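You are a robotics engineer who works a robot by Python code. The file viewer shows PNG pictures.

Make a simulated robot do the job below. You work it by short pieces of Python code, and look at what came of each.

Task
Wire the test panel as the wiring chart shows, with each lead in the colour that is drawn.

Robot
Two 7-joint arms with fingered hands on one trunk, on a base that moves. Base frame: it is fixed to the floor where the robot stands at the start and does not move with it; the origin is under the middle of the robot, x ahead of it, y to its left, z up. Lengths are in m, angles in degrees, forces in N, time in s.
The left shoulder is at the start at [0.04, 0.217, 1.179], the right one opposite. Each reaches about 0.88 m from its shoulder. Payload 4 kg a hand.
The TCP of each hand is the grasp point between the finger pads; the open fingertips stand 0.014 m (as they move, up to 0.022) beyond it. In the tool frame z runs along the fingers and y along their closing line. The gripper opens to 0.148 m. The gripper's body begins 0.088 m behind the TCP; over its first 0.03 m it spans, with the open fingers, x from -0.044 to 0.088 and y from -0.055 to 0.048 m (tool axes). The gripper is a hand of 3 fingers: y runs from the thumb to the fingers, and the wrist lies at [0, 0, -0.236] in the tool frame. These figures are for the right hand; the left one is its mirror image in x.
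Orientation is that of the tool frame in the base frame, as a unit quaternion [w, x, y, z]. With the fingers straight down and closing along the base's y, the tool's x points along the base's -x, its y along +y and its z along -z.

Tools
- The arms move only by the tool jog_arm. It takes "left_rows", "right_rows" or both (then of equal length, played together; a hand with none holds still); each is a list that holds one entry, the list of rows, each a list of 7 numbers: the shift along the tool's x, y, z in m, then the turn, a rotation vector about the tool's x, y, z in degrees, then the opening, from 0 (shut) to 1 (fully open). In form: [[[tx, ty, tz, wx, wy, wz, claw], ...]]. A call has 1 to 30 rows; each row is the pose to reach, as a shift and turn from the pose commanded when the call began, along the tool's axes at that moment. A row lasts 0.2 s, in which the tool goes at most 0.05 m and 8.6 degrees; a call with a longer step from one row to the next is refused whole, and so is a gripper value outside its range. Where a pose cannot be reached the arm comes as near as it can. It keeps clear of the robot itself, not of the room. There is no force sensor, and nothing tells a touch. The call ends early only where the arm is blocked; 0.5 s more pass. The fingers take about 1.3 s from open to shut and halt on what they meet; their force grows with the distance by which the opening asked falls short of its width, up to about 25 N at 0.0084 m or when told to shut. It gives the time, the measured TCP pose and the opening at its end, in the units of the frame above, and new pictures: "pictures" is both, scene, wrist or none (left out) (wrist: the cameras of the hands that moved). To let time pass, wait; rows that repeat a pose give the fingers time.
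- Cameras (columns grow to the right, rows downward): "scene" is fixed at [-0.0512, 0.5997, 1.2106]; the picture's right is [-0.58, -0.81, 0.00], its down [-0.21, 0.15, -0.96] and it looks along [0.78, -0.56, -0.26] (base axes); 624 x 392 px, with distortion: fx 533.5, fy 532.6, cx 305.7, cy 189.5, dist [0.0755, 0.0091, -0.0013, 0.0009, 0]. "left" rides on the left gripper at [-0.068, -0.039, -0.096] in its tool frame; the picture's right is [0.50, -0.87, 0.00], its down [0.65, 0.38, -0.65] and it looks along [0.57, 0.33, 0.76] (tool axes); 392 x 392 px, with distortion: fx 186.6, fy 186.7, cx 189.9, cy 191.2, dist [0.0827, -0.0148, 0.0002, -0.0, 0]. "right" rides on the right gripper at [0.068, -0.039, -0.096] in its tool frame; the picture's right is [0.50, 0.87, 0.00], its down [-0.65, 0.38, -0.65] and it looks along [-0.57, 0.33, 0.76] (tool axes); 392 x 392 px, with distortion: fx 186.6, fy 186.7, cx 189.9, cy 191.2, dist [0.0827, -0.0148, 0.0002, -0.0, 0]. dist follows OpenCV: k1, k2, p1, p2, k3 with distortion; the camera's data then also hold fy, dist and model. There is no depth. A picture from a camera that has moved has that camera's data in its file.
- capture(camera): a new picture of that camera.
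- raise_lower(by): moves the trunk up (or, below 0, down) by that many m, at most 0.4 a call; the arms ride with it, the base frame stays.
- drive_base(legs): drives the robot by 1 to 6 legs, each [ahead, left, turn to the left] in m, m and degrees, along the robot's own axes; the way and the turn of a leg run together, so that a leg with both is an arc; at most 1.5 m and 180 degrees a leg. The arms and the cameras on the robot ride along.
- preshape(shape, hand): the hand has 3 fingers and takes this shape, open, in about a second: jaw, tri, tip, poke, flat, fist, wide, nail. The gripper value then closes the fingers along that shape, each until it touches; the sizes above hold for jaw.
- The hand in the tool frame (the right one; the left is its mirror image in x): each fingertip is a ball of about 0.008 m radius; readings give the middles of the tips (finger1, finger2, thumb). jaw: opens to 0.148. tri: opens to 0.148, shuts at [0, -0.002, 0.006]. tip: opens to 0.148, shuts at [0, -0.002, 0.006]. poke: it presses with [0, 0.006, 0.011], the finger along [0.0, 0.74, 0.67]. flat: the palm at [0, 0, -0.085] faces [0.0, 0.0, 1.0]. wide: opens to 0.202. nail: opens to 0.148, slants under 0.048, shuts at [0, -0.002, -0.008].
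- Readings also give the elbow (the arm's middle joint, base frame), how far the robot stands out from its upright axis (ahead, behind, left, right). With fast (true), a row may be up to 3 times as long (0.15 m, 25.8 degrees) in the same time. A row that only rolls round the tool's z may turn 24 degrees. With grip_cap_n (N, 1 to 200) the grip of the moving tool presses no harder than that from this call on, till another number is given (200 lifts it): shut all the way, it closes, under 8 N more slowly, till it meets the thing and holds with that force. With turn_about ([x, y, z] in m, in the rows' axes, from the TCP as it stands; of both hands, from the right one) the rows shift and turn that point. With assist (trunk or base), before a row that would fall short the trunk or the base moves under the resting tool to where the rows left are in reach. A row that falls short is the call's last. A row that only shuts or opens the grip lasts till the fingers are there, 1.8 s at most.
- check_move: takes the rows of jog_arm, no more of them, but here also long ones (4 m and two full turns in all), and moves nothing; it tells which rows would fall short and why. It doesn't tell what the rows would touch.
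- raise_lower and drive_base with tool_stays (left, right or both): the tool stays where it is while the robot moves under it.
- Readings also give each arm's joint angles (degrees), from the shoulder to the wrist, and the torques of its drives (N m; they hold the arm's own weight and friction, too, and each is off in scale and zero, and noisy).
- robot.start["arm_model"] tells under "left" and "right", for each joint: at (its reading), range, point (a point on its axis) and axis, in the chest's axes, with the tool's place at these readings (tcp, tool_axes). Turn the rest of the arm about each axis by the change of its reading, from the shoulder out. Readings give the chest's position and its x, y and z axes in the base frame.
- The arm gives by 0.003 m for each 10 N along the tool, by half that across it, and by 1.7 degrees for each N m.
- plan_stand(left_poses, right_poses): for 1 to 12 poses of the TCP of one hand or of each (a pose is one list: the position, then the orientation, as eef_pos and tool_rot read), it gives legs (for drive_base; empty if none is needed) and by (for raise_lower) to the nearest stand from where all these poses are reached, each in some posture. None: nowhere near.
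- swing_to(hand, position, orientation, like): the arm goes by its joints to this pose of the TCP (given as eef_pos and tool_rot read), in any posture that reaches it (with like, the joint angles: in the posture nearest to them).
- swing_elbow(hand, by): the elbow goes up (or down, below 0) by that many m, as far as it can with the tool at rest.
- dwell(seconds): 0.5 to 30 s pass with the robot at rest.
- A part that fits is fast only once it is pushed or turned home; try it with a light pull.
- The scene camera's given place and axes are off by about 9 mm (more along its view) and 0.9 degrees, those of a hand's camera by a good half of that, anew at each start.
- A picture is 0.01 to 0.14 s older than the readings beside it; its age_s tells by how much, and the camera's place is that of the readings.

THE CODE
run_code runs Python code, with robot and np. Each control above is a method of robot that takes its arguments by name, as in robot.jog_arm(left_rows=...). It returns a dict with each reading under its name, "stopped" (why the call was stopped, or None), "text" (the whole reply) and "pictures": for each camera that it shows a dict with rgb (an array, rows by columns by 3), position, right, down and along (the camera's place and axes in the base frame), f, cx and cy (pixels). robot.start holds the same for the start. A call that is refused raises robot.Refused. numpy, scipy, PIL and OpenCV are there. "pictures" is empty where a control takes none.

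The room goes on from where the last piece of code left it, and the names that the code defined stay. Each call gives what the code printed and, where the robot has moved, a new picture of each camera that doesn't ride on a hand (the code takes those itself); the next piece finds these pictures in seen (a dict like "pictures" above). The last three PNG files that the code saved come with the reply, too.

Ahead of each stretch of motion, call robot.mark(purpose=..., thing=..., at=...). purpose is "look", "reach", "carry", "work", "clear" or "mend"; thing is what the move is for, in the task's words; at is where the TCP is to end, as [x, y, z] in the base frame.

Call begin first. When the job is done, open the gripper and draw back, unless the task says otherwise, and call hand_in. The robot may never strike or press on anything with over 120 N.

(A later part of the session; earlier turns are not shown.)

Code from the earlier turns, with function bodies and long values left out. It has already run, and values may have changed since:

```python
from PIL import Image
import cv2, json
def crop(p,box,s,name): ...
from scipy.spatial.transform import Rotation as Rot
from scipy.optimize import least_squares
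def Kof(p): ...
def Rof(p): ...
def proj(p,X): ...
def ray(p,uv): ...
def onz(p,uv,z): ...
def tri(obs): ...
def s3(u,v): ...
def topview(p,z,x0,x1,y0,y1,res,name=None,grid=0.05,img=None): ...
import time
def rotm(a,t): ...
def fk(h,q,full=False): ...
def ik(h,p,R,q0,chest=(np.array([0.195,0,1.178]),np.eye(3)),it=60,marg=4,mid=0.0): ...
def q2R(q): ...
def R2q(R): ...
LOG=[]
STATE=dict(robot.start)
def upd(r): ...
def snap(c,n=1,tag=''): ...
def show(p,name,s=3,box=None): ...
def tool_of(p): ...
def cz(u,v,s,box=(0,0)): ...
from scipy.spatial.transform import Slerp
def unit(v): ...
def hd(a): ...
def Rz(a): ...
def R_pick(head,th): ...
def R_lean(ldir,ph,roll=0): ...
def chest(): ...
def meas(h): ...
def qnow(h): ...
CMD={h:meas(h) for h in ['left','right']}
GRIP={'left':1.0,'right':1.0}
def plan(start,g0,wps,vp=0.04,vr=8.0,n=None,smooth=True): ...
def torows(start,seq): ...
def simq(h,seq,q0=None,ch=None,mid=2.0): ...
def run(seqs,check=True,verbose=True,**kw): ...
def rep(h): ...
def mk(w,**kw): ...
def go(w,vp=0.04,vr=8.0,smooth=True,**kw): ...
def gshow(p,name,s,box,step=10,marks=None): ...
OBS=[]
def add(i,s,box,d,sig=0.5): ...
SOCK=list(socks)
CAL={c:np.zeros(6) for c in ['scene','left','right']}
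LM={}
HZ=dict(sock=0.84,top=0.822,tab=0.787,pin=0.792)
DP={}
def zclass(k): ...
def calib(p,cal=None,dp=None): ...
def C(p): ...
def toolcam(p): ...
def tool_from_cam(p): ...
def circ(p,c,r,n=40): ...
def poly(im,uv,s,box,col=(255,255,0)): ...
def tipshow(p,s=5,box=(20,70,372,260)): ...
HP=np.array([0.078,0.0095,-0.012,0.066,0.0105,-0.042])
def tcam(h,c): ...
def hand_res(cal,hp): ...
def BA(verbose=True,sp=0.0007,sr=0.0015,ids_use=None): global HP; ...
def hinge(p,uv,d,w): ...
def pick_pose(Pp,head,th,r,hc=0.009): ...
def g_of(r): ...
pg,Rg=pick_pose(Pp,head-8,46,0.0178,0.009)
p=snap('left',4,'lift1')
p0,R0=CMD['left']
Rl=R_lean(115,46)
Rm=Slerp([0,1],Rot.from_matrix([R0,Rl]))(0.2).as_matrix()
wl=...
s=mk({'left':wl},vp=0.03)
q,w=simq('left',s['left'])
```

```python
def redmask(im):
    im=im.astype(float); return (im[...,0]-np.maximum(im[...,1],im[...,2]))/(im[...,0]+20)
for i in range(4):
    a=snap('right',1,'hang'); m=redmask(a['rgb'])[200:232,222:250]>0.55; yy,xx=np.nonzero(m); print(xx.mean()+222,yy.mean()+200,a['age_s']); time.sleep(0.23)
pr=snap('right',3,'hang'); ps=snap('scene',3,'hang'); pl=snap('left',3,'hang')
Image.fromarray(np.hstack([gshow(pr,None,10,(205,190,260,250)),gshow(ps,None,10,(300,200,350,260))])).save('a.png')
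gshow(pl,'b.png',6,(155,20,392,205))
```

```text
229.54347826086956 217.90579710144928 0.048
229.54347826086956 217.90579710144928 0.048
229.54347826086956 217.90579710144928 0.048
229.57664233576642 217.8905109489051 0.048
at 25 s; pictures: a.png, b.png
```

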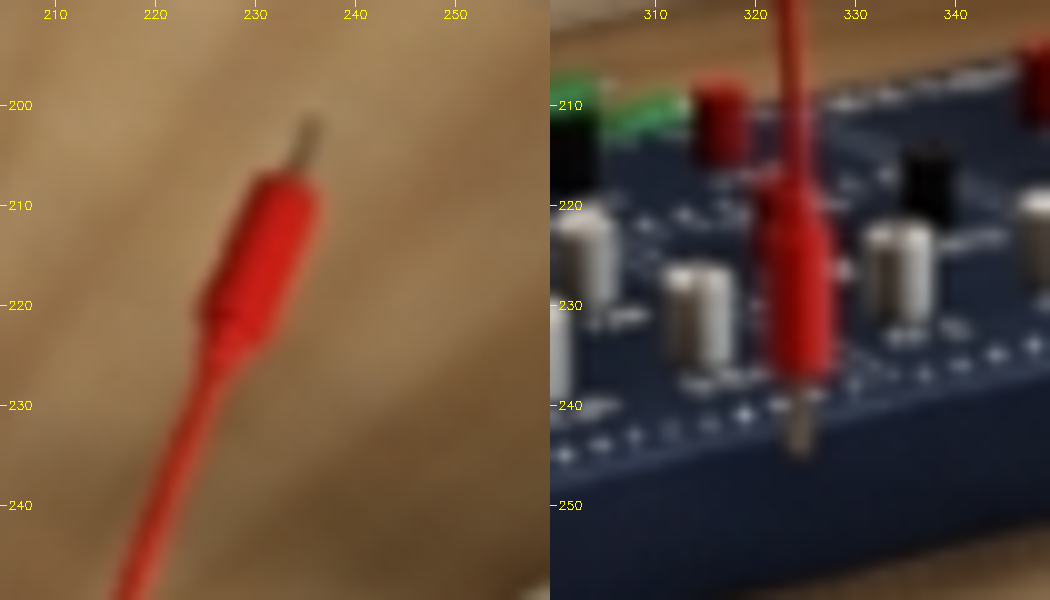

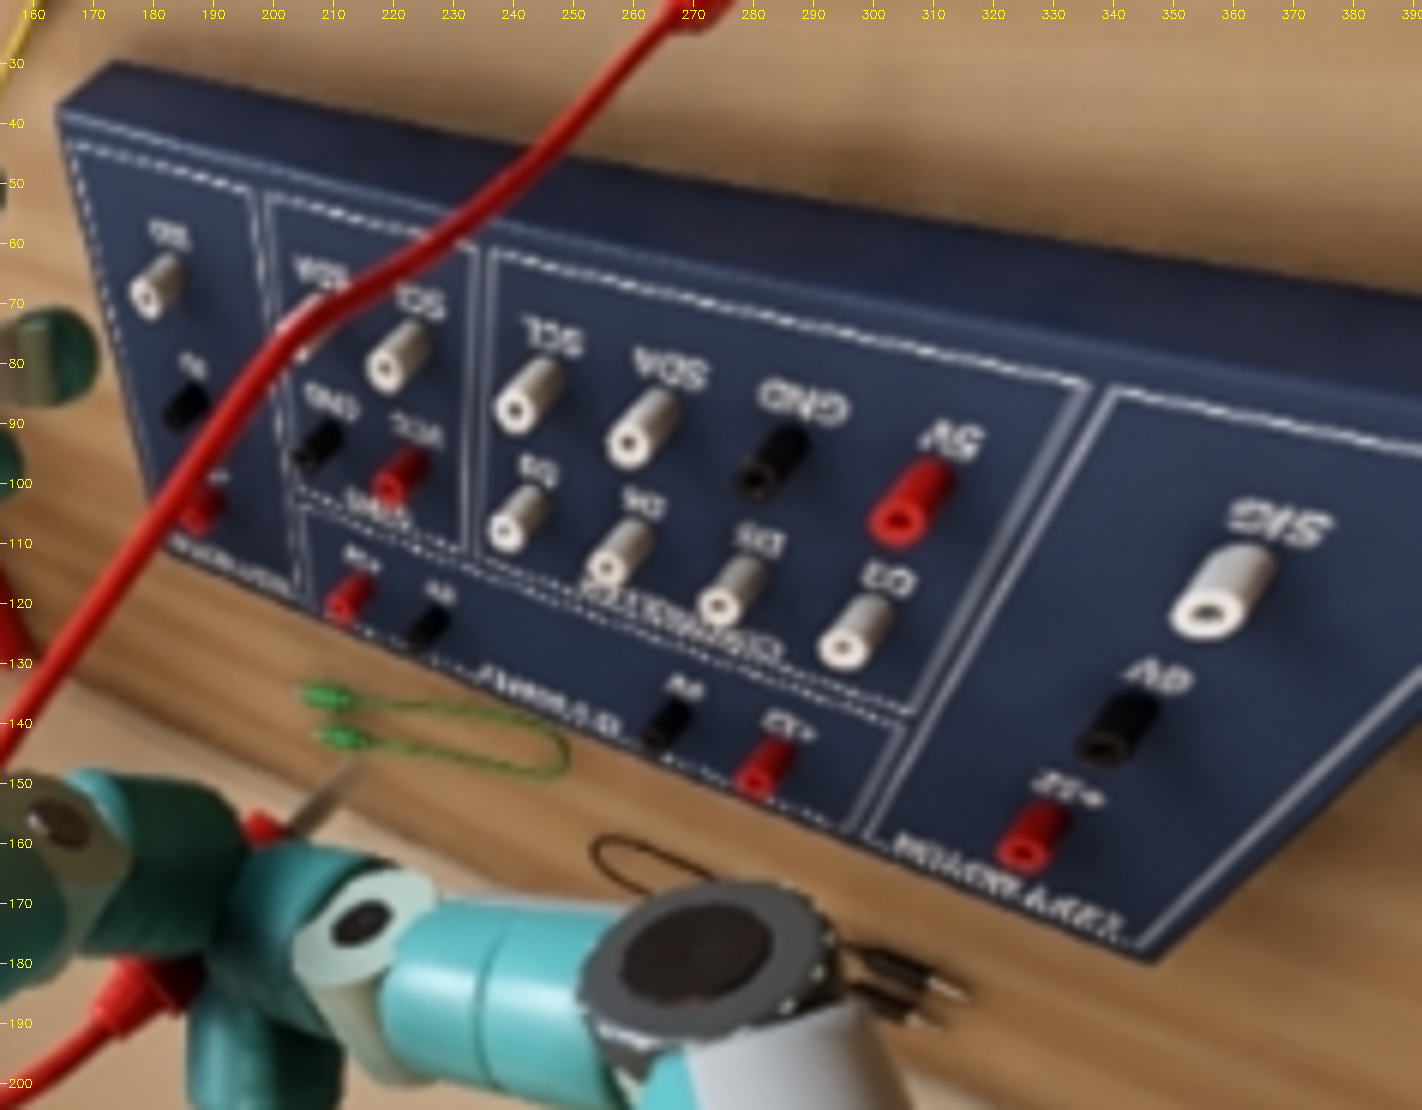

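```python
add(pl['id'],6,(155,20),dict(Rsig=(147,299),gSCL=(385,370),gV=(388,487),SCL=(514,411),SDA=(628,444),GND=(758,479),D9=(506,531),D6=(606,568),D5=(718,606),D3=(842,648),Lsig=(1207,612),L0=(1101,748),L12=(1023,851),S12L=(756,779),S12R=(342,609),
 lRFR=(70,145),lRFL=(252,190),lGFR=(270,196),lGFL=(477,250),lCFR=(493,253),lCFL=(1086,384),lLFR=(1116,391),lLBL=(1144,945),pFRb=(115,59),pFRt=(56,109),pBLt=(1153,966),lCBL=(909,711),lSFL=(901,727),lLBR=(868,832),**{'5V':(899,520)}),0.35)
BA()
for k in SOCK: print(k,LM[k],end='; ')
print()
a=C(pr); b=C(ps)
tipH=tri([(a,np.array([235.6,201.3])),(b,np.array([324.4,245.6]))]); rearH=tri([(a,np.array([228.0,221.5])),(b,np.array([323.9,222.5]))]); print(tipH,rearH)
print(tri([(a,np.array([217.3,249])),(b,np.array([323.2,200]))]))
```

```text
cost 42.95957301764205 407 HP [ 0.0788  0.0095 -0.0168  0.0669  0.0106 -0.0486] [-0.3 -0.1 -0.3 -0.1  0.3 -0.2  0.3  0.4  0.5 -0.2  0.4  0.3 -0.8 -0.7 -0.9  0.5 -0.1  0.8  1.1  0.1 -0.9 -0.1 -0.   0.1]
scene [4.9 0.  2.6] [0.76 0.1  0.62] sd [4.7 4.3 2.7] [0.22 0.24 0.12]
left [  0.1   3.3 -10.9] [-0.68 -1.28 -0.24] sd [0.4 0.9 1. ] [0.12 0.12 0.09]
right [-1.   0.3 -3.8] [ 0.04  0.49 -0.14] sd [0.3 1.  1. ] [0.11 0.12 0.12]
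{'sock': 0.8566, 'top': 0.8387, 'tab': 0.801, 'pin': 0.8056} [0.0009 0.0009 0.001  0.0009]
2 [-0.2 -0.1 -0.1] [-0.02  0.03 -0.  ] | 3 [0.1 0.1 0.2] [ 0.01 -0.02  0.03] | 4 [0.1 0.  0.2] [-0.01 -0.01  0.02] | 6 [ 0.4  0.4 -0.4] [ 0.03 -0.01 -0.03] | 7 [-0.1  0.1 -0.1] [ 0.04  0.04 -0.04] | 9 [-0.3 -0.6  0.3] [-0.02  0.02  0.02] | 25 [-0.   0.2 -0.1] [ 0.02 -0.01  0.01] | 
[(0, 'pFLb', array([1.3, 0.4])), (0, 'pBLb', array([ 1. , -0.2]))]
L12 [0.9017 0.1544 0.8566]; L0 [0.854  0.1571 0.8566]; Lsig [0.8061 0.1602 0.8566]; S12L [0.9117 0.0705 0.8566]; S0L [0.9094 0.0311 0.8566]; S0R [ 0.9053 -0.0779  0.8566]; S12R [ 0.9009 -0.1194  0.8566]; D3 [0.8449 0.0843 0.8566]; D5 [0.8425 0.0442 0.8566]; D6 [0.8402 0.0042 0.8566]; D9 [ 0.8378 -0.0356  0.8566]; 5V [0.7996 0.0873 0.8566]; GND [0.7968 0.0479 0.8566]; SDA [0.7952 0.0071 0.8566]; SCL [ 0.7928 -0.0331  0.8566]; gV [ 0.8346 -0.087   0.8566]; gG [ 0.8329 -0.1263  0.8566]; gSCL [ 0.7898 -0.0841  0.8566]; gSDA [ 0.7873 -0.1239  0.8566]; R12 [ 0.8806 -0.2024  0.8566]; R0 [ 0.8326 -0.1982  0.8566]; Rsig [ 0.7854 -0.1961  0.8566]; 
(array([0.6656, 0.0413, 0.8719]), [array([ 1.1, -0.5]), array([-0.8, -0.7])]) (array([0.6664, 0.04  , 0.9141]), [array([ 0.2, -0.1]), array([-0.1, -0.1])])
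(array([0.665 , 0.0437, 0.9582]), [array([ 1.1, -0.7]), array([-0.6, -0.9])])
at 25 s; pictures: none, as the robot has not moved
```

```python
Hc=np.array([0.666,0.041,0.905]); Rw=R_lean(215,28,-120); pgr=Hc-Rw@[0,0,0.004]
robot.mark(purpose='reach',thing='red lead, free plug',at=list(pgr))
go({'right':[(pgr+0.06*hd(225)+[0,0,0.012],Rw,0.28),(pgr+0.02*hd(215),Rw,0.27),(pgr,Rw,0.27)]},vp=0.018)
time.sleep(3.3)
pr=snap('right',3,'round'); ps=snap('scene',3,'round')
gshow(pr,'a.png',7,(110,100,270,260)); gshow(ps,'b.png',8,(270,160,400,270))
print(tool_from_cam(pr)[0]-CMD['right'][0])
```

```text
right t 28.0 pos [0.6651 0.0382 0.9096] err mm [ 0.6 -1.7  1.1] deg [-0.3  0.1  0.2] gap 0.041 
   q [77.8, 18.0, -88.4, 122.5, -158.7, 101.5, 97.4] tips [[0.0251, 0.0141, 0.0061], [-0.0242, 0.0141, 0.0057], [0.0, -0.0291, 0.0053]]
[ 0.0013 -0.0006 -0.0006]
at 28 s; pictures: scene, a.png, b.png
```

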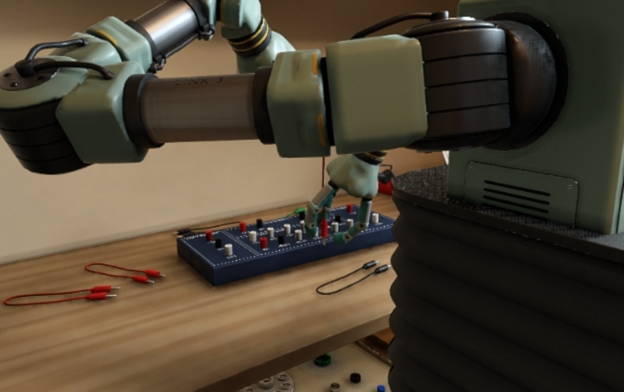

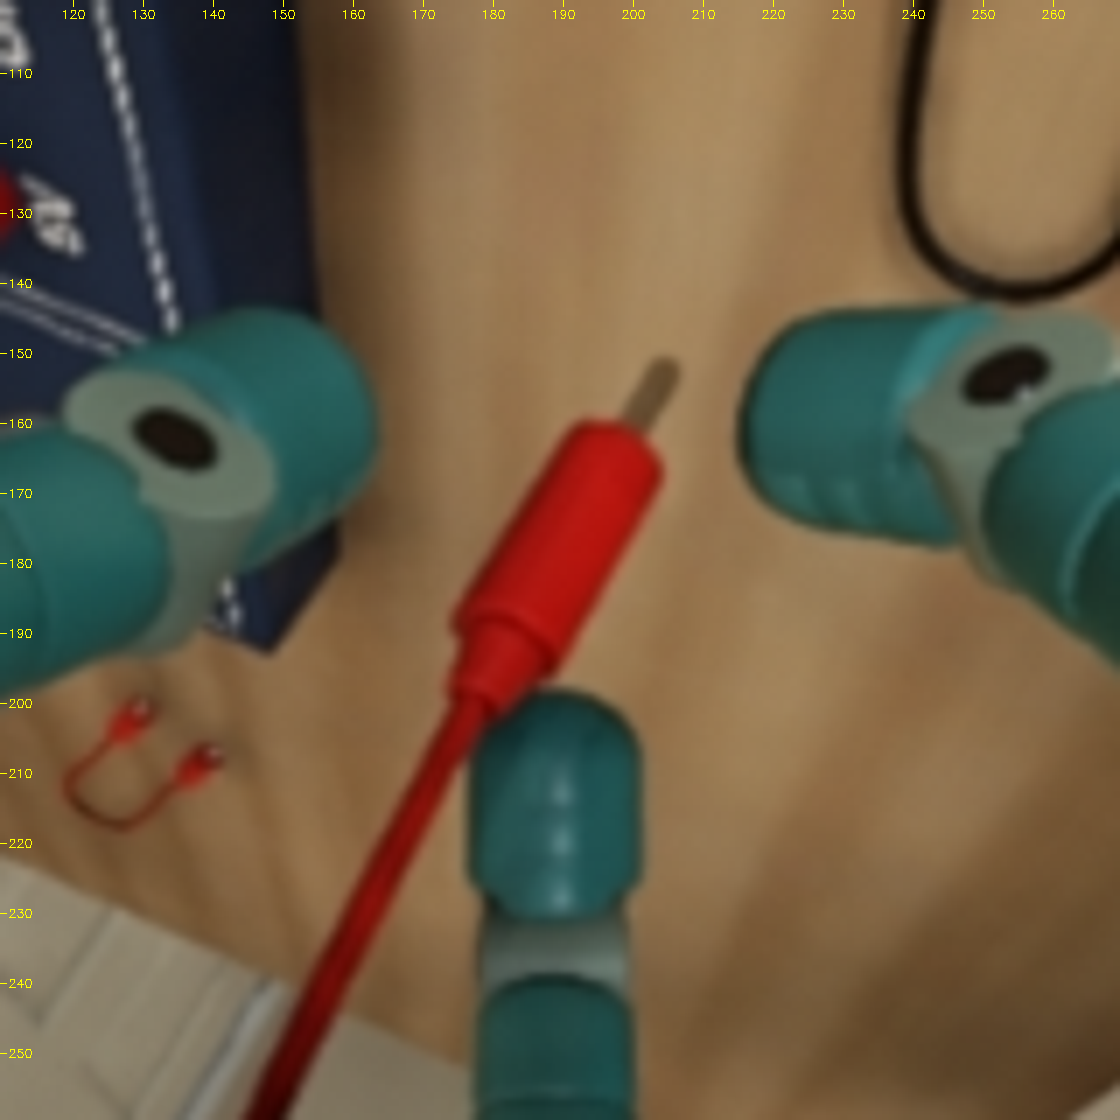

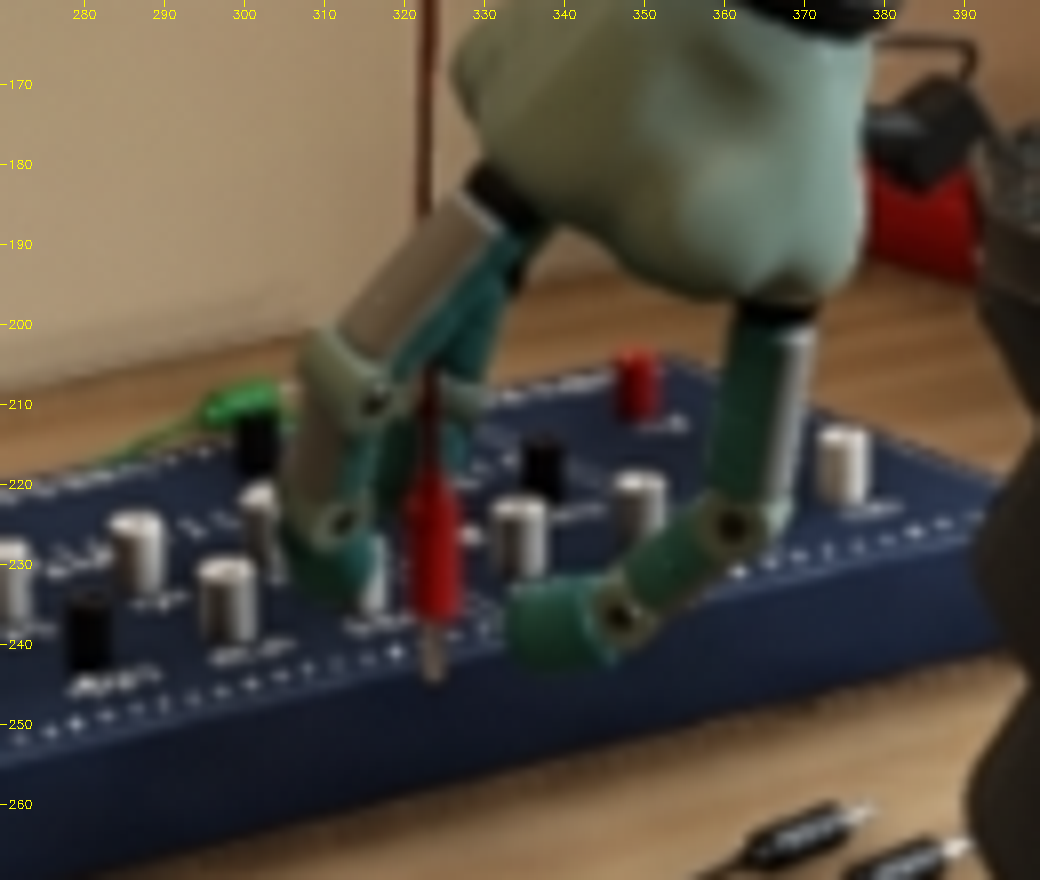

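```python
a=C(pr); b=C(ps); t,R=tool_from_cam(pr)
T,e=tri([(a,cz(668,362,7,(110,100))),(b,cz(433,684,8,(270,160)))]); Rr_,e2=tri([(a,cz(505,652,7,(110,100))),(b,cz(432,498,8,(270,160)))])
print(T,e,Rr_,e2,np.linalg.norm(T-Rr_)); d=unit(T-Rr_); cen=Rr_+0.009*d; print('in tool',R.T@(cen-t),R.T@d)
corr=R@(R.T@(cen-t)-[0,0,0.004]); print(corr)
p0,R0=CMD['right']
robot.mark(purpose='reach',thing='red lead, free plug',at=list(p0+corr))
if np.linalg.norm(corr)<0.008:
    run({'right':[(p0+corr*0.6,R0,0.2),(p0+corr,R0,0.12),(p0+corr,R0,0.06),(p0+corr,R0,0.0)]})
    pr=snap('right',3,'shutR'); ps=snap('scene',3,'shutR')
    gshow(pr,'a.png',8,(130,110,250,240)); gshow(ps,'b.png',8,(290,190,380,260))
```

```text
[0.6678 0.04   0.8712] [array([ 0.8, -0.5]), array([-0.3, -0.3])] [0.6679 0.0396 0.915 ] [array([ 0.4, -0.3]), array([-0.1, -0.2])] 0.043826073981667664
in tool [-0.0003 -0.0012  0.0026] [0.3961 0.2413 0.886 ]
[ 0.0006 -0.0007  0.0016]
right t 29.7 pos [0.6657 0.0387 0.9112] err mm [ 0.6 -0.5  1. ] deg [-0.2 -0.   0.3] gap 0.0186 
   q [77.9, 18.1, -88.3, 122.7, -158.6, 101.6, 97.4] tips [[0.0081, 0.0044, 0.002], [-0.0077, 0.0057, 0.0018], [-0.0003, -0.0117, 0.003]]
at 30 s; pictures: scene, a.png, b.png
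```

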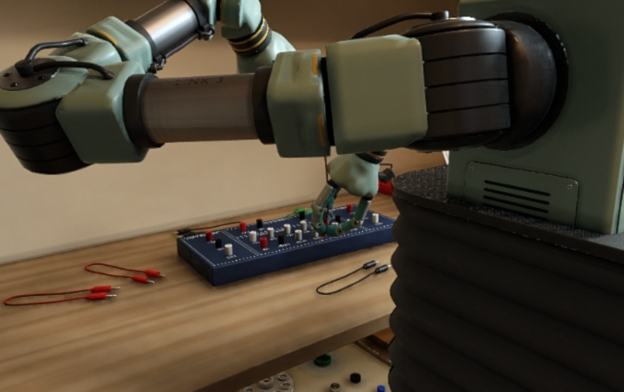

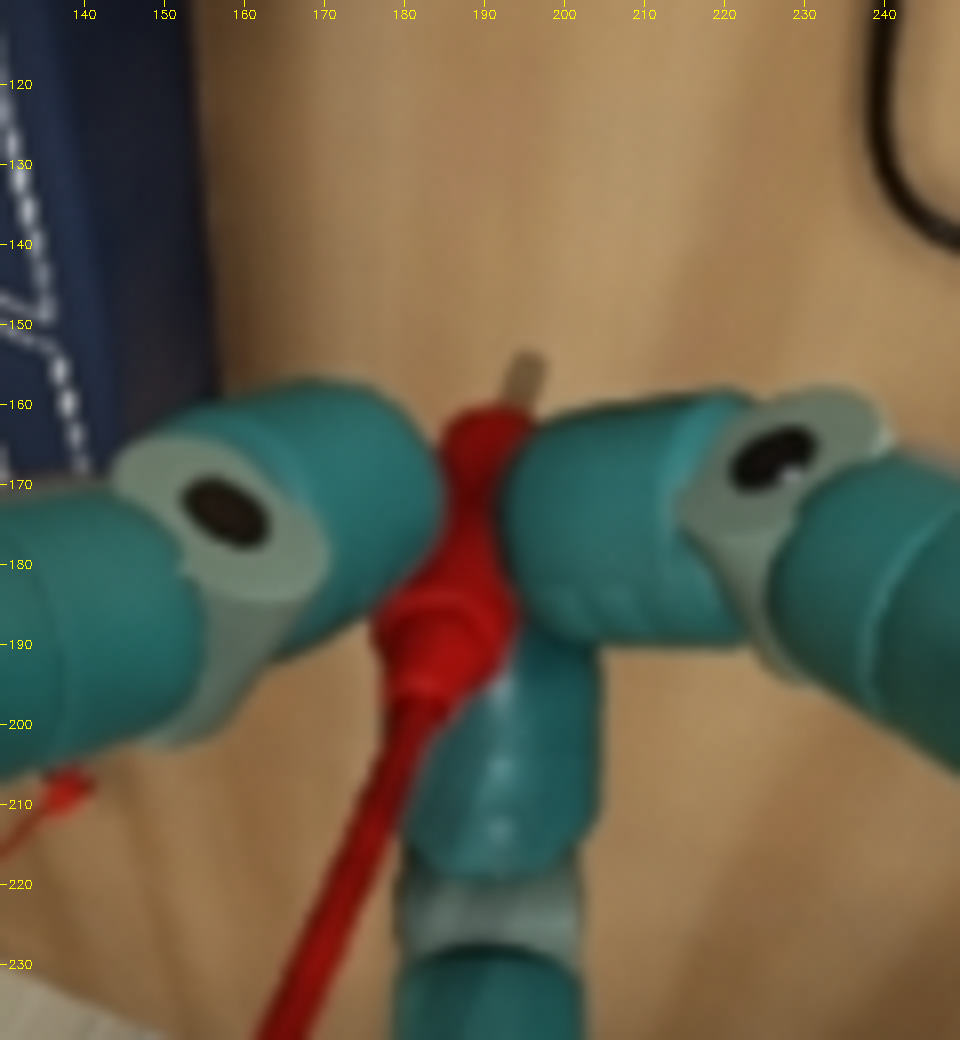

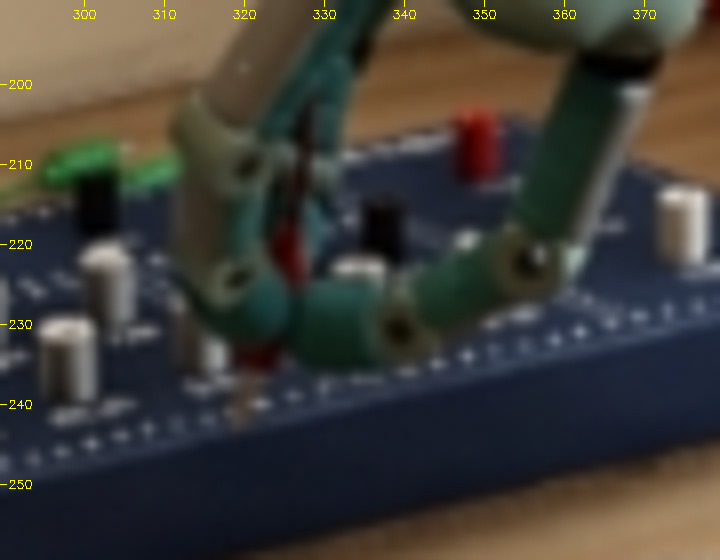

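```python
A=np.array([LM[k][:2] for k in ['5V','GND','SDA','SCL','gSCL','gSDA']]); B=np.array([LM[k][:2] for k in ['lLFL','lLFR','lCFL','lCFR','lGFL','lGFR','lRFL','lRFR']])
yaw=np.mean([np.degrees(np.arctan(-np.polyfit(X[:,1],X[:,0],1)[0])) for X in (A,B)]); print(yaw)
O=np.mean([LM[k] for k in ['Lsig','Rsig']],0); O[2]=0
for k in LM:
    if not k.startswith('t_'): print(k,(Rz(yaw).T@(LM[k]-O)*1000).round(1)[:2],end='; ')
a=C(pr); b=C(ps); t,R=tool_from_cam(pr)
T,e=tri([(a,cz(527,368,8,(130,110))),(b,cz(243,418,8,(290,190)))]); print('\n',R.T@(T-t),e)
def ortho(p,res=0.0004,name=None,z=None):
    us=np.arange(0.175,-0.045,-res); vs=np.arange(0.245,-0.245,-res); U,V=np.meshgrid(us,vs,indexing='ij')
    W=np.c_[U.ravel(),V.ravel(),np.full(U.size,z or HZ['top'])]@Rz(yaw).T+O
    uv=proj(p,W).astype(np.float32); c=(W-p['position'])@Rof(p); uv[(c[:,2]<=0)|(np.hypot(c[:,0],c[:,1])>1.6*c[:,2])]=-10
    im=cv2.remap(p['rgb'],uv[:,0].reshape(U.shape),uv[:,1].reshape(U.shape),cv2.INTER_CUBIC).copy()
    for u in range(-40,171,10): r=int((0.175-u/1000)/res); cv2.line(im,(0,r),(8,r),(0,255,255),1); cv2.putText(im,str(u),(10,r+4),0,0.35,(0,255,255),1)
    return im
Image.fromarray(np.vstack([ortho(C(LOG[25])),ortho(C(LOG[7]))])).save('a.png')
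```

```text
-3.276251181012796
5V [ -2.1 105.3]; D3 [ 43.2 104.9]; D5 [43.1 64.7]; D6 [43.1 24.6]; D9 [ 42.9 -15.2]; GND [-2.8 65.8]; L0 [ 48.1 178.1]; L12 [ 95.9 178.1]; Lsig [  0.1 178.4]; R0 [  47.1 -177.9]; R12 [  95.3 -179.2]; Rsig [  -0.1 -178.4]; S0L [110.7  55.5]; S0R [112.8 -53.6]; S12L [110.7  94.9]; S12R [110.7 -95.3]; SCL [ -2.1 -15.3]; SDA [-2.  24.9]; gG [  43.3 -106. ]; gSCL [ -2.2 -66.4]; gSDA [  -2.4 -106.2]; gV [ 42.7 -66.7]; lCBR [ 74.3 -37.7]; lCFL [-34.4 128.6]; lCFR [-34.3 -37.4]; lGBL [ 74.8 -43.9]; lGFL [-34.  -43.6]; lGFR [ -34.5 -127.5]; lLBL [136.9 222.9]; lLFL [-34.3 221.4]; lLFR [-34.1 135. ]; lRFL [ -34.9 -133.9]; lRFR [ -34.1 -222.5]; pBLb [147.9 227. ]; pBLt [143.5 229.8]; pBRt [ 141.4 -229.4]; pFLb [-41.6 226.6]; pFLt [-43.  228.7]; pFRb [ -41.8 -229.9]; pFRt [ -44.  -226.3]; lCBL [ 75.3 127.5]; lLBR [134.7 134. ]; lSFL [ 82.7 127.6]; 
 [0.0068 0.0026 0.0331] [array([ 1. , -0.6]), array([-0.4, -0.4])]
at 30 s; pictures: a.png
```

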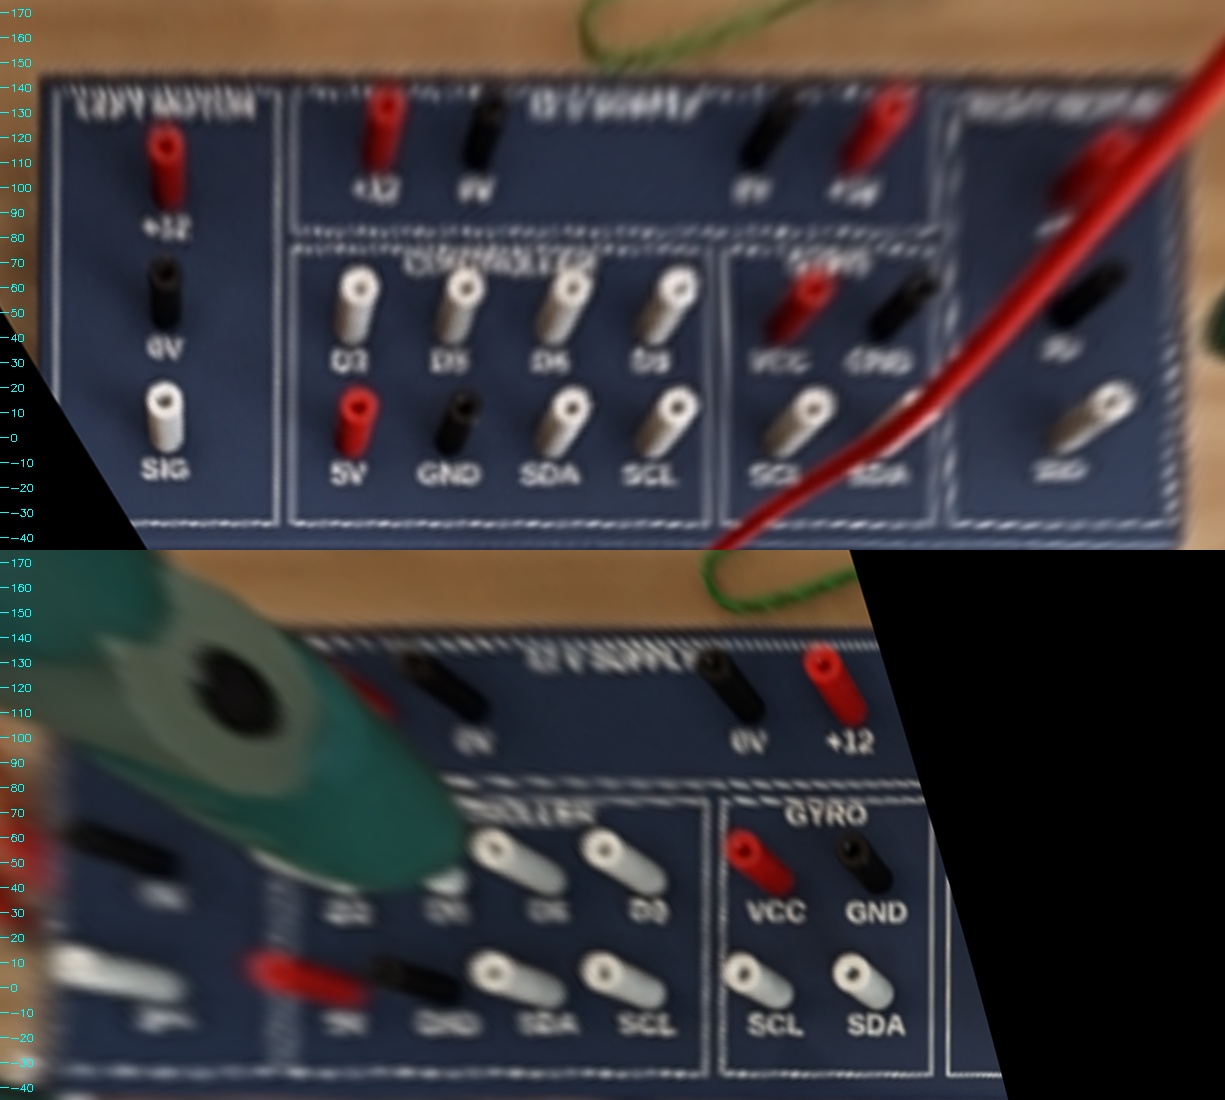

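```python
from scipy import ndimage as ndi
PS={'L12':(96,178.2),'L0':(48,178.2),'Lsig':(0,178.2),'R12':(96,-178.2),'R0':(48,-178.2),'Rsig':(0,-178.2),'S12L':(111,95),'S0L':(111,55),'S0R':(111,-55),'S12R':(111,-95),
'D3':(43,105),'D5':(43,65),'D6':(43,25),'D9':(43,-15),'5V':(-2,105),'GND':(-2,65),'SDA':(-2,25),'SCL':(-2,-15),'gV':(43,-66.3),'gG':(43,-106.3),'gSCL':(-2,-66.3),'gSDA':(-2,-106.3)}
PS={k:np.array(v,float) for k,v in PS.items()}
LP=dict(uf=-34.3,ub=136.3,u1=75.,u2=82.,v0=222.,v1=134.3,v2=127.9,v3=-37.5,v4=-43.8,v5=-127.9,v6=-134.3,v7=-222.)
PAN=dict(O=O.copy(),yaw=yaw,top=HZ['top'],sock=HZ['sock'])
def pw(uv,z): 
    uv=np.atleast_2d(uv); return np.c_[uv/1000,np.full(len(uv),z)]@Rz(PAN['yaw']).T+PAN['O']
def sockw(k): return pw(PS[k],PAN['sock'])[0]
def line_samples(step=4.):
    out=[]
    def U(k,a,b): out.extend([(k,v) for v in np.arange(min(a,b)+5,max(a,b)-4,step)])
    L=LP
    for a,b in [('v0','v1'),('v2','v3'),('v4','v5'),('v6','v7')]: U('uf',L[a],L[b])
    U('ub',L['v2'],45); U('ub',-45,L['v5']); U('u2',L['v2'],L['v5']); U('u1',L['v2'],85); U('u1',5,L['v3'])
    for k in ['v0','v1','v6','v7']: U(k,L['uf'],L['ub']-12)
    for k in ['v2','v5']: U(k,L['uf'],L['u1']); U(k,L['u2'],L['ub'])
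    for k in ['v3','v4']: U(k,L['uf'],L['u1'])
    return out
def lpt(k,s,LPx=None):
    L=LPx or LP; return (L[k],s) if k[0]=='u' else (s,L[k])
def find_lines(p,rng=2.2):
    Sx=line_samples(); a=np.array([lpt(k,s) for k,s in Sx]); t=np.array([(0,1.) if k[0]=='u' else (1.,0) for k,s in Sx]); n=t[:,::-1]
    W=pw(a,PAN['top']); c=(W-p['position'])@Rof(p); uv=proj(p,W); tt=proj(p,pw(a+t,PAN['top']))-uv; nn=proj(p,pw(a+n,PAN['top']))-uv
    tl=np.linalg.norm(tt,axis=1); tu=tt/tl[:,None]; nu=np.c_[-tu[:,1],tu[:,0]]; sc=np.abs((nn*nu).sum(1))
    H,Wd=p['rgb'].shape[:2]; ok=(c[:,2]>0.03)&(np.hypot(c[:,0],c[:,1])<1.5*c[:,2])&(uv[:,0]>6)&(uv[:,1]>6)&(uv[:,0]<Wd-7)&(uv[:,1]<H-7)&(sc>0.3)
    im=p['rgb'].astype(float); g=ndi.spline_filter(im[...,:2].mean(2),3); out=[]; o=np.arange(-5,5.01,0.25)
    for i in np.nonzero(ok)[0]:
        pts=uv[i]+o[:,None,None]*nu[i]+np.linspace(-2,2,7)[None,:,None]*tt[i]
        pr_=ndi.map_coordinates(g,[pts[...,1],pts[...,0]],order=3,prefilter=False,mode='nearest').mean(1)
        rr=min(rng,2.8*sc[i]) if Sx[i][0] not in('uf','ub','v0','v7') else rng
        m=np.abs(o)<=rr; j=np.nonzero(m)[0][np.argmax(pr_[m])]
        if pr_[j]<pr_[j-1] or pr_[j]<pr_[j+1]: continue
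        w=int(np.clip(round(2.8*sc[i]/0.25),6,10))
        if j-w<0 or j+w>=len(o): continue
        lo,hi=pr_[j-w],pr_[j+w]
        if pr_[j]-max(lo,hi)<14 or abs(lo-hi)>0.45*(pr_[j]-min(lo,hi)): continue
        q=uv[i]+o[j]*nu[i]; col=im[int(round(q[1])),int(round(q[0]))]
        if col[0]>1.25*col[2] or col[1]>1.25*col[0]+8: continue
        wt=np.clip(pr_[j-w:j+w+1]-(0.35*pr_[j]+0.65*max(lo,hi)),0,None); d=(wt*o[j-w:j+w+1]).sum()/wt.sum()
        out.append((Sx[i][0],Sx[i][1],uv[i]+d*nu[i],nu[i]))
    return out
RS,RH=0.0068,0.0023
def find_sock(p,k,rng=2.5,ss=4,sig=0.8,mask=None):
    c=sockw(k); cc=(c-p['position'])@Rof(p)
    if cc[2]<0.03 or np.hypot(cc[0],cc[1])>1.45*cc[2]: return None
    t=np.linspace(0,6.283,24); rim=proj(p,c+RS*np.c_[np.cos(t),np.sin(t),0*t]); uv=proj(p,c)[0]
    lo=np.floor(rim.min(0)-2).astype(int); hi=np.ceil(rim.max(0)+2).astype(int); H,Wd=p['rgb'].shape[:2]
    if lo.min()<1 or hi[0]>=Wd-1 or hi[1]>=H-1: return None
    m=7; us=np.arange((lo[0]-m)*ss,(hi[0]+m)*ss)/ss; vs=np.arange((lo[1]-m)*ss,(hi[1]+m)*ss)/ss; U,V=np.meshgrid(us,vs)
    d=ray(p,np.c_[U.ravel(),V.ravel()]); o=p['position']-c
    X=o+d*(-o[2]/d[:,2])[:,None]; r=np.hypot(X[:,0],X[:,1]); hole=r<RH; top=(r<RS)&~hole
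    a=d[:,0]**2+d[:,1]**2; b=d[:,0]*o[0]+d[:,1]*o[1]; D=b*b-a*(o[0]**2+o[1]**2-RS*RS); tt=(-b-np.sqrt(np.clip(D,0,None)))/a; Y=o+d*tt[:,None]
    side=(D>0)&(Y[:,2]<0)&(Y[:,2]>-0.018)&(r>=RS); e=unit([-o[1],o[0],0]); lat=(Y@e)/RS
    B=[ndi.gaussian_filter(x.reshape(U.shape).astype(float),sig*ss) for x in (hole,top,side,side*lat,side*lat**2,r<RS+0.002)]
    uu,vv=np.meshgrid(np.arange(lo[0],hi[0]+1),np.arange(lo[1],hi[1]+1)); uu=uu.ravel(); vv=vv.ravel(); I=p['rgb'][vv,uu].astype(float)
    def cost(s,det=False):
        F=np.array([ndi.map_coordinates(x,[(vv-s[1]-vs[0])*ss,(uu-s[0]-us[0])*ss],order=1,mode='nearest') for x in B]).T; w=F[:,5:6]**.5
        if mask is not None: w=w*mask[vv,uu][:,None]
        A=np.c_[F[:,:5],np.ones(len(F))]; co=np.linalg.lstsq(A*w,I*w,rcond=None)[0]; e=((A@co-I)*w)
        v=(e**2).sum()/(((I-(I*w*w).sum(0)/(w*w).sum())*w)**2).sum()
        return (v,co) if det else v
    g=np.arange(-rng,rng+.01,rng/2); s=min([(x,y) for x in g for y in g],key=cost)
    from scipy.optimize import minimize
    s=minimize(cost,s,method='Nelder-Mead',options=dict(xatol=0.02,fatol=1e-5,initial_simplex=np.array(s)+[[0,0],[.5,0],[0,.5]])).x
    v,co=cost(s,True); return uv+s,v,(co[1]+co[5]),(co[0]+co[5]),np.abs(s).max()
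KIND={k:('r' if k in('L12','R12','S12L','S12R','5V','gV') else 'k' if k in('L0','R0','S0L','S0R','GND','gG') else 'w') for k in PS}
USED=set()
def find_socks(p,rng=2.5,names=None):
    out=[]
    for k in (names or PS):
        if k in USED: continue
        f=find_sock(p,k,rng)
        if f is None: continue
        uv,v,top,hole,sh=f
        good={'r':top[0]>1.8*top[1] and top[0]>90 and hole[0]<0.85*top[0],'w':top.min()>130 and hole.mean()<0.8*top.mean() and top[0]>0.85*top[1],'k':False}[KIND[k]]
        if good and v<0.13 and sh<rng+1: out.append((k,uv,v))
    return out
def pose_res(q,ls,sk,LPx=None):
    r=[]
    if ls:
        uv=proj(q,pw(np.array([lpt(k,s,LPx) for k,s,_,_ in ls]),PAN['top'])); r.append(((uv-np.array([x[2] for x in ls]))*np.array([x[3] for x in ls])).sum(1)/0.6)
    if sk: r.append(((proj(q,[sockw(x[0]) for x in sk])-np.array([x[1] for x in sk]))/0.25).ravel())
    return np.concatenate(r) if r else np.zeros(0)
FE={}
def lock(p,verbose=True,sp=0.001,sr=0.002):
    dp=DP.get(p['id'],np.zeros(6)).copy()
    for it,rng in enumerate([2.5,1.5,1.2]):
        q=calib(p,None,dp); ls=find_lines(q,rng); 
        if it<2: sk=find_socks(q,2.5 if it==0 else 1.5)
        s=least_squares(lambda x:np.r_[pose_res(calib(p,None,x),ls,sk),x/np.r_[[sp]*3,[sr]*3]],dp,x_scale=1e-3,loss='cauchy',f_scale=1.5); dp=s.x
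    DP[p['id']]=dp; FE[p['id']]=(ls,sk); r=pose_res(calib(p,None,dp),ls,sk)
    if verbose: print('lock',p['id'],p['cam'],'lines',len(ls),'socks',[x[0] for x in sk],'med',np.round(np.median(np.abs(r)),2) if len(r) else None,'dp',(dp[:3]*1000).round(1),np.degrees(dp[3:]).round(2))
    return C(p)
t0=time.time()
for i in [3,4,6,7,9,25,pr['id']]: lock(LOG[i])
print(time.time()-t0)
def feshow(p,s,box):
    ls,sk=FE[p['id']]; return gshow(p,None,s,box,marks=[tuple(x[2]) for x in ls]+[(*x[1],x[0]) for x in sk])
Image.fromarray(feshow(LOG[7],5,(70,0,250,215))).save('a.png')
```

```text
lock 3 left lines 98 socks ['Lsig', '5V'] med 0.09 dp [ 0.3 -0.1 -0.6] [-0.03 -0.03  0.18]
lock 4 right lines 116 socks ['Lsig', 'R12', 'Rsig', 'D5', 'D6', 'D9', 'SCL', 'gV', 'gSCL', 'gSDA'] med 0.1 dp [ 2.   1.  -1.9] [-0.1  -0.01  0.11]
code29:62: RuntimeWarning: invalid value encountered in divide
  v=(e**2).sum()/(((I-(I*w*w).sum(0)/(w*w).sum())*w)**2).sum()
code29:62: RuntimeWarning: divide by zero encountered in scalar divide
  v=(e**2).sum()/(((I-(I*w*w).sum(0)/(w*w).sum())*w)**2).sum()
lock 6 left lines 85 socks [] med 0.12 dp [ 0.6 -0.2 -0.3] [0.02 0.03 0.02]
lock 7 right lines 241 socks ['Lsig', 'D6', 'D9', 'SDA', 'SCL', 'gSCL', 'gSDA'] med 0.25 dp [ 0.6 -0.4  0.1] [-0.03  0.06  0.16]
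lock 9 left lines 117 socks ['S12R', 'D6', 'D9'] med 0.23 dp [-0.2 -1.2 -0.4] [-0.12  0.    0.15]
lock 25 left lines 285 socks ['L12', 'Lsig', 'Rsig', 'D3', 'D9', '5V', 'SDA', 'SCL', 'gSCL'] med 0.15 dp [ 1.  -0.6 -1.4] [0.02 0.03 0.1 ]
lock 28 right lines 108 socks ['D3', 'D5'] med 0.15 dp [-0.4 -0.4 -0.5] [-0.11 -0.07  0.05]
8.356091737747192
at 30 s; pictures: a.png
```

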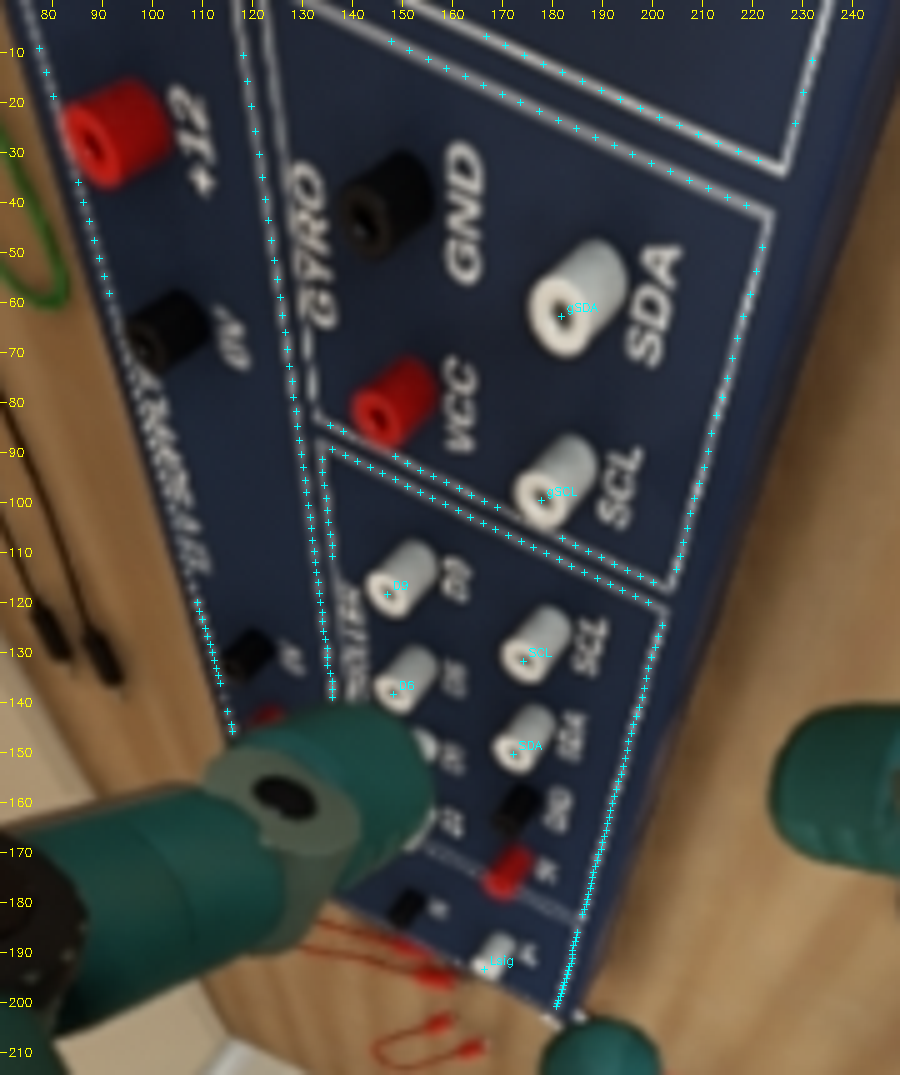

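```python
import warnings; warnings.filterwarnings('ignore')
for RS_,RH_ in [(0.006,0.002),(0.0064,0.002),(0.0068,0.002),(0.0072,0.002),(0.0064,0.0024),(0.0068,0.0024),(0.0064,0.0028)]:
    RS,RH=RS_,RH_; print(RS,RH,[ (round(f[1],3),f[0].round(1).tolist()) for f in [find_sock(C(LOG[i]),k) for i,k in [(7,'gSDA'),(7,'S12R'),(7,'gV'),(3,'Lsig'),(25,'Lsig')]]])
```

```text
0.006 0.002 [(np.float64(0.154), [181.6, 62.9]), (np.float64(0.327), [87.9, 28.7]), (np.float64(0.265), [145.2, 83.3]), (np.float64(0.135), [91.0, 52.6]), (np.float64(0.142), [355.6, 122.0])]
0.0064 0.002 [(np.float64(0.069), [181.6, 62.8]), (np.float64(0.282), [87.8, 28.7]), (np.float64(0.244), [145.2, 83.4]), (np.float64(0.057), [91.1, 52.6]), (np.float64(0.073), [355.6, 121.9])]
0.0068 0.002 [(np.float64(0.031), [181.7, 62.8]), (np.float64(0.261), [87.7, 28.8]), (np.float64(0.24), [145.2, 83.4]), (np.float64(0.032), [91.2, 52.5]), (np.float64(0.04), [355.7, 121.9])]
0.0072 0.002 [(np.float64(0.043), [181.8, 62.7]), (np.float64(0.256), [87.7, 28.8]), (np.float64(0.249), [145.2, 83.5]), (np.float64(0.054), [91.3, 52.5]), (np.float64(0.05), [355.7, 121.8])]
0.0064 0.0024 [(np.float64(0.053), [181.6, 62.8]), (np.float64(0.271), [87.8, 28.8]), (np.float64(0.238), [145.2, 83.4]), (np.float64(0.048), [91.1, 52.6]), (np.float64(0.053), [355.6, 121.9])]
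0.0068 0.0024 [(np.float64(0.022), [181.7, 62.8]), (np.float64(0.253), [87.7, 28.8]), (np.float64(0.237), [145.2, 83.5]), (np.float64(0.028), [91.2, 52.5]), (np.float64(0.029), [355.7, 121.9])]
0.0064 0.0028 [(np.float64(0.052), [181.6, 62.8]), (np.float64(0.267), [87.7, 28.8]), (np.float64(0.238), [145.2, 83.4]), (np.float64(0.045), [91.1, 52.6]), (np.float64(0.038), [355.6, 121.9])]
at 30 s; pictures: none, as the robot has not moved
```

```python
RS,RH=0.0069,0.0025
_find_sock=find_sock
def find_sock(p,k,rng=2.5,**kw):
    im=p['rgb'].astype(float); q=dict(p)
    if KIND[k]=='r': x=np.clip(im[...,0]-im[...,1],0,None); q['rgb']=np.dstack([x,x*0,x*0])
    elif KIND[k]=='k':
        kw['mask']=(~ndi.binary_dilation((im.max(2)>95)&(im[...,0]>70),iterations=2)).astype(float)
    return _find_sock(q,k,rng,**kw)
def find_socks(p,rng=2.5,names=None):
    out=[]
    for k in (names or PS):
        if k in USED: continue
        f=find_sock(p,k,rng)
        if f is None or not np.isfinite(f[1]): continue
        uv,v,top,hole,sh=f
        good={'r':top[0]>70 and hole[0]<0.85*top[0] and v<0.05,'w':top.min()>130 and hole.mean()<0.8*top.mean() and top[0]>0.85*top[1] and v<0.09,
              'k':top.max()<75 and top[0]>top[2] and hole.mean()<top.mean()-8 and v<0.12}[KIND[k]]
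        if good and sh<rng+1: out.append((k,uv,v))
    return out
SP0=dict(um0=0.,um1=48.,um2=96.,vm=178.2,us=111.,uD=43.,uF=-2.,vc=105.,vg=-66.3,vs=95.,pitch=40.)
def setPS(s):
    P_=s['pitch']
    PS.update({k:np.array(v) for k,v in {'L12':(s['um2'],s['vm']),'L0':(s['um1'],s['vm']),'Lsig':(0,s['vm']),'R12':(s['um2'],-s['vm']),'R0':(s['um1'],-s['vm']),'Rsig':(0,-s['vm']),
     'S12L':(s['us'],s['vs']),'S0L':(s['us'],s['vs']-P_),'S0R':(s['us'],-s['vs']+P_),'S12R':(s['us'],-s['vs']),
     'D3':(s['uD'],s['vc']),'D5':(s['uD'],s['vc']-P_),'D6':(s['uD'],s['vc']-2*P_),'D9':(s['uD'],s['vc']-3*P_),'5V':(s['uF'],s['vc']),'GND':(s['uF'],s['vc']-P_),'SDA':(s['uF'],s['vc']-2*P_),'SCL':(s['uF'],s['vc']-3*P_),
     'gV':(s['uD'],s['vg']),'gG':(s['uD'],s['vg']-P_),'gSCL':(s['uF'],s['vg']),'gSDA':(s['uF'],s['vg']-P_)}.items()})
def BA2(ids,sp=0.0008,sr=0.0015):
    global HP
    cams=['scene','left','right']; lk=list(LP); sk_=[k for k in SP0 if k!='um0']; hid=[i for i in ids if LOG[i]['cam']!='scene']
    tn=sorted({o[1] for o in OBS if o[1].startswith('t_')})
    x0=np.r_[np.concatenate([CAL[c] for c in cams]),HP,PAN['O'][:2],np.radians(PAN['yaw']),PAN['top'],PAN['sock'],HZ['pin'],[LP[k]/1000 for k in lk],[SP0[k]/1000 for k in sk_],np.concatenate([LM[k][:2] for k in tn]),np.concatenate([DP.get(i,np.zeros(6)) for i in hid])]
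    pre={i:([o for o in OBS if o[0]==i and o[1].startswith('t_')],[o for o in OBS if o[0]==i and o[1] in PS and LOG[i]['cam']=='scene']) for i in ids}
    def setx(x):
        global HP
        for i,c in enumerate(cams): CAL[c]=x[6*i:6*i+6].copy()
        HP=x[18:24].copy(); PAN['O']=np.r_[x[24:26],0]; PAN['yaw']=np.degrees(x[26]); PAN['top'],PAN['sock'],HZ['pin']=x[27:30]; n=30
        LP.update(zip(lk,x[n:n+len(lk)]*1000)); n+=len(lk); SP0.update(zip(sk_,x[n:n+len(sk_)]*1000)); n+=len(sk_); setPS(SP0)
        for j,k in enumerate(tn): LM[k]=np.r_[x[n+2*j:n+2*j+2],HZ['pin']]
        n+=2*len(tn)
        for j,i in enumerate(hid): DP[i]=x[n+6*j:n+6*j+6].copy()
    def f(x):
        setx(x); r=[]
        for i in ids:
            q=C(LOG[i]); ls,sk=FE.get(i,([],[])); r.append(pose_res(q,ls[::2],sk))
            t_,s_=pre[i]
            if t_: r.append(((proj(q,[LM[o[1]] for o in t_])-np.array([o[2] for o in t_]))/0.7).ravel())
            if s_: r.append(((proj(q,[sockw(o[1]) for o in s_])-np.array([o[2] for o in s_]))/0.6).ravel())
        for i in hid: r.append(DP[i]/np.r_[[sp]*3,[sr]*3])
        for c in cams: r.append(CAL[c]/np.r_[[0.01]*3,[0.03]*3])
        r.append(hand_res(CAL,HP)); r.append((x[30:30+len(lk)+len(sk_)]-x0[30:30+len(lk)+len(sk_)])/0.002)
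        return np.concatenate(r)
    s=least_squares(f,x0,x_scale=1e-3,loss='soft_l1',f_scale=1.5,max_nfev=12); setx(s.x); sd=np.sqrt(np.diag(np.linalg.inv(s.jac.T@s.jac)))
    HZ['tab']=HZ['pin']-0.0052
    print('cost',round(s.cost,1),len(s.fun))
    for i,c in enumerate(cams): print(c,(CAL[c][:3]*1000).round(1),np.degrees(CAL[c][3:]).round(2),'sd',(sd[6*i:6*i+3]*1000).round(1))
    print(PAN,HZ['pin'],{k:round(float(v),1) for k,v in {**LP,**SP0}.items()})
    for i in hid: print(i,(DP[i][:3]*1000).round(1),np.degrees(DP[i][3:]).round(2),end=' | ')
    print()
BIDS=[0,3,4,6,7,9,25,28]
for i in BIDS[1:]: lock(LOG[i])
q=C(LOG[0]); FE[0]=([],find_socks(q,1.5)); print([x[0] for x in FE[0][1]])
t0=time.time(); BA2(BIDS); print(time.time()-t0)
```

```text
lock 3 left lines 98 socks ['Lsig', '5V'] med 0.09 dp [ 0.3 -0.2 -0.5] [-0.04 -0.03  0.18]
lock 4 right lines 116 socks ['Lsig', 'Rsig', 'D5', 'D9', 'SCL', 'gSCL', 'gSDA'] med 0.11 dp [ 2.1  0.9 -2. ] [-0.08 -0.    0.1 ]
lock 6 left lines 85 socks ['L0'] med 0.13 dp [ 0.5 -0.3 -0.5] [0.   0.02 0.03]
lock 7 right lines 241 socks ['Lsig', 'S12R', 'D6', 'D9', 'SDA', 'SCL', 'gV', 'gSDA'] med 0.24 dp [ 0.6 -0.4  0. ] [-0.01  0.05  0.16]
lock 9 left lines 117 socks [] med 0.2 dp [ 0.1 -0.9 -0.6] [-0.2   0.06  0.07]
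lock 25 left lines 284 socks ['L0', 'Lsig', 'Rsig', 'D3', 'D9', '5V', 'SDA', 'SCL', 'gSCL'] med 0.15 dp [ 1.  -0.6 -1.5] [0.02 0.03 0.1 ]
lock 28 right lines 108 socks ['D3'] med 0.13 dp [-0.5 -0.5 -0.3] [-0.13 -0.06  0.05]
['Lsig', 'Rsig', 'D5', 'D6', 'SDA', 'SCL']
cost 25.7 808
scene [5.2 0.7 0.9] [0.84 0.08 0.55] sd [4.8 4.4 2.7]
left [ -0.2   4.2 -10.6] [-0.53 -1.16 -0.25] sd [0.3 0.9 0.9]
right [-0.9  1.  -3.6] [ 0.08  0.49 -0.25] sd [0.3 0.9 0.9]
{'O': array([ 0.7954, -0.0177,  0.    ]), 'yaw': np.float64(-3.365545084974492), 'top': np.float64(0.839491844164999), 'sock': np.float64(0.8575901126046189)} 0.805562940225364 {'uf': -34.5, 'ub': 137.0, 'u1': 74.8, 'u2': 81.6, 'v0': 222.7, 'v1': 134.7, 'v2': 128.3, 'v3': -37.5, 'v4': -44.2, 'v5': -127.6, 'v6': -134.2, 'v7': -222.6, 'um0': 0.0, 'um1': 47.8, 'um2': 95.3, 'vm': 178.6, 'us': 110.9, 'uD': 43.0, 'uF': -2.1, 'vc': 105.4, 'vg': -66.1, 'vs': 94.9, 'pitch': 40.1}
3 [0.1 0.3 0.4] [ 0.04 -0.02 -0.01] | 4 [ 0.2  0.4 -0.5] [-0.02  0.01 -0.01] | 6 [ 0.4  0.4 -0.3] [ 0.04 -0.01 -0.01] | 7 [-0.4 -0.2  0.1] [0.02 0.02 0.03] | 9 [-0.  -0.4  0.3] [-0.05 -0.    0.04] | 25 [ 0.3 -0.   0.2] [ 0.   -0.01  0.04] | 28 [-0.6 -0.4 -0.3] [-0.01 -0.   -0.01] | 
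11.613246440887451
at 30 s; pictures: none, as the robot has not moved
```

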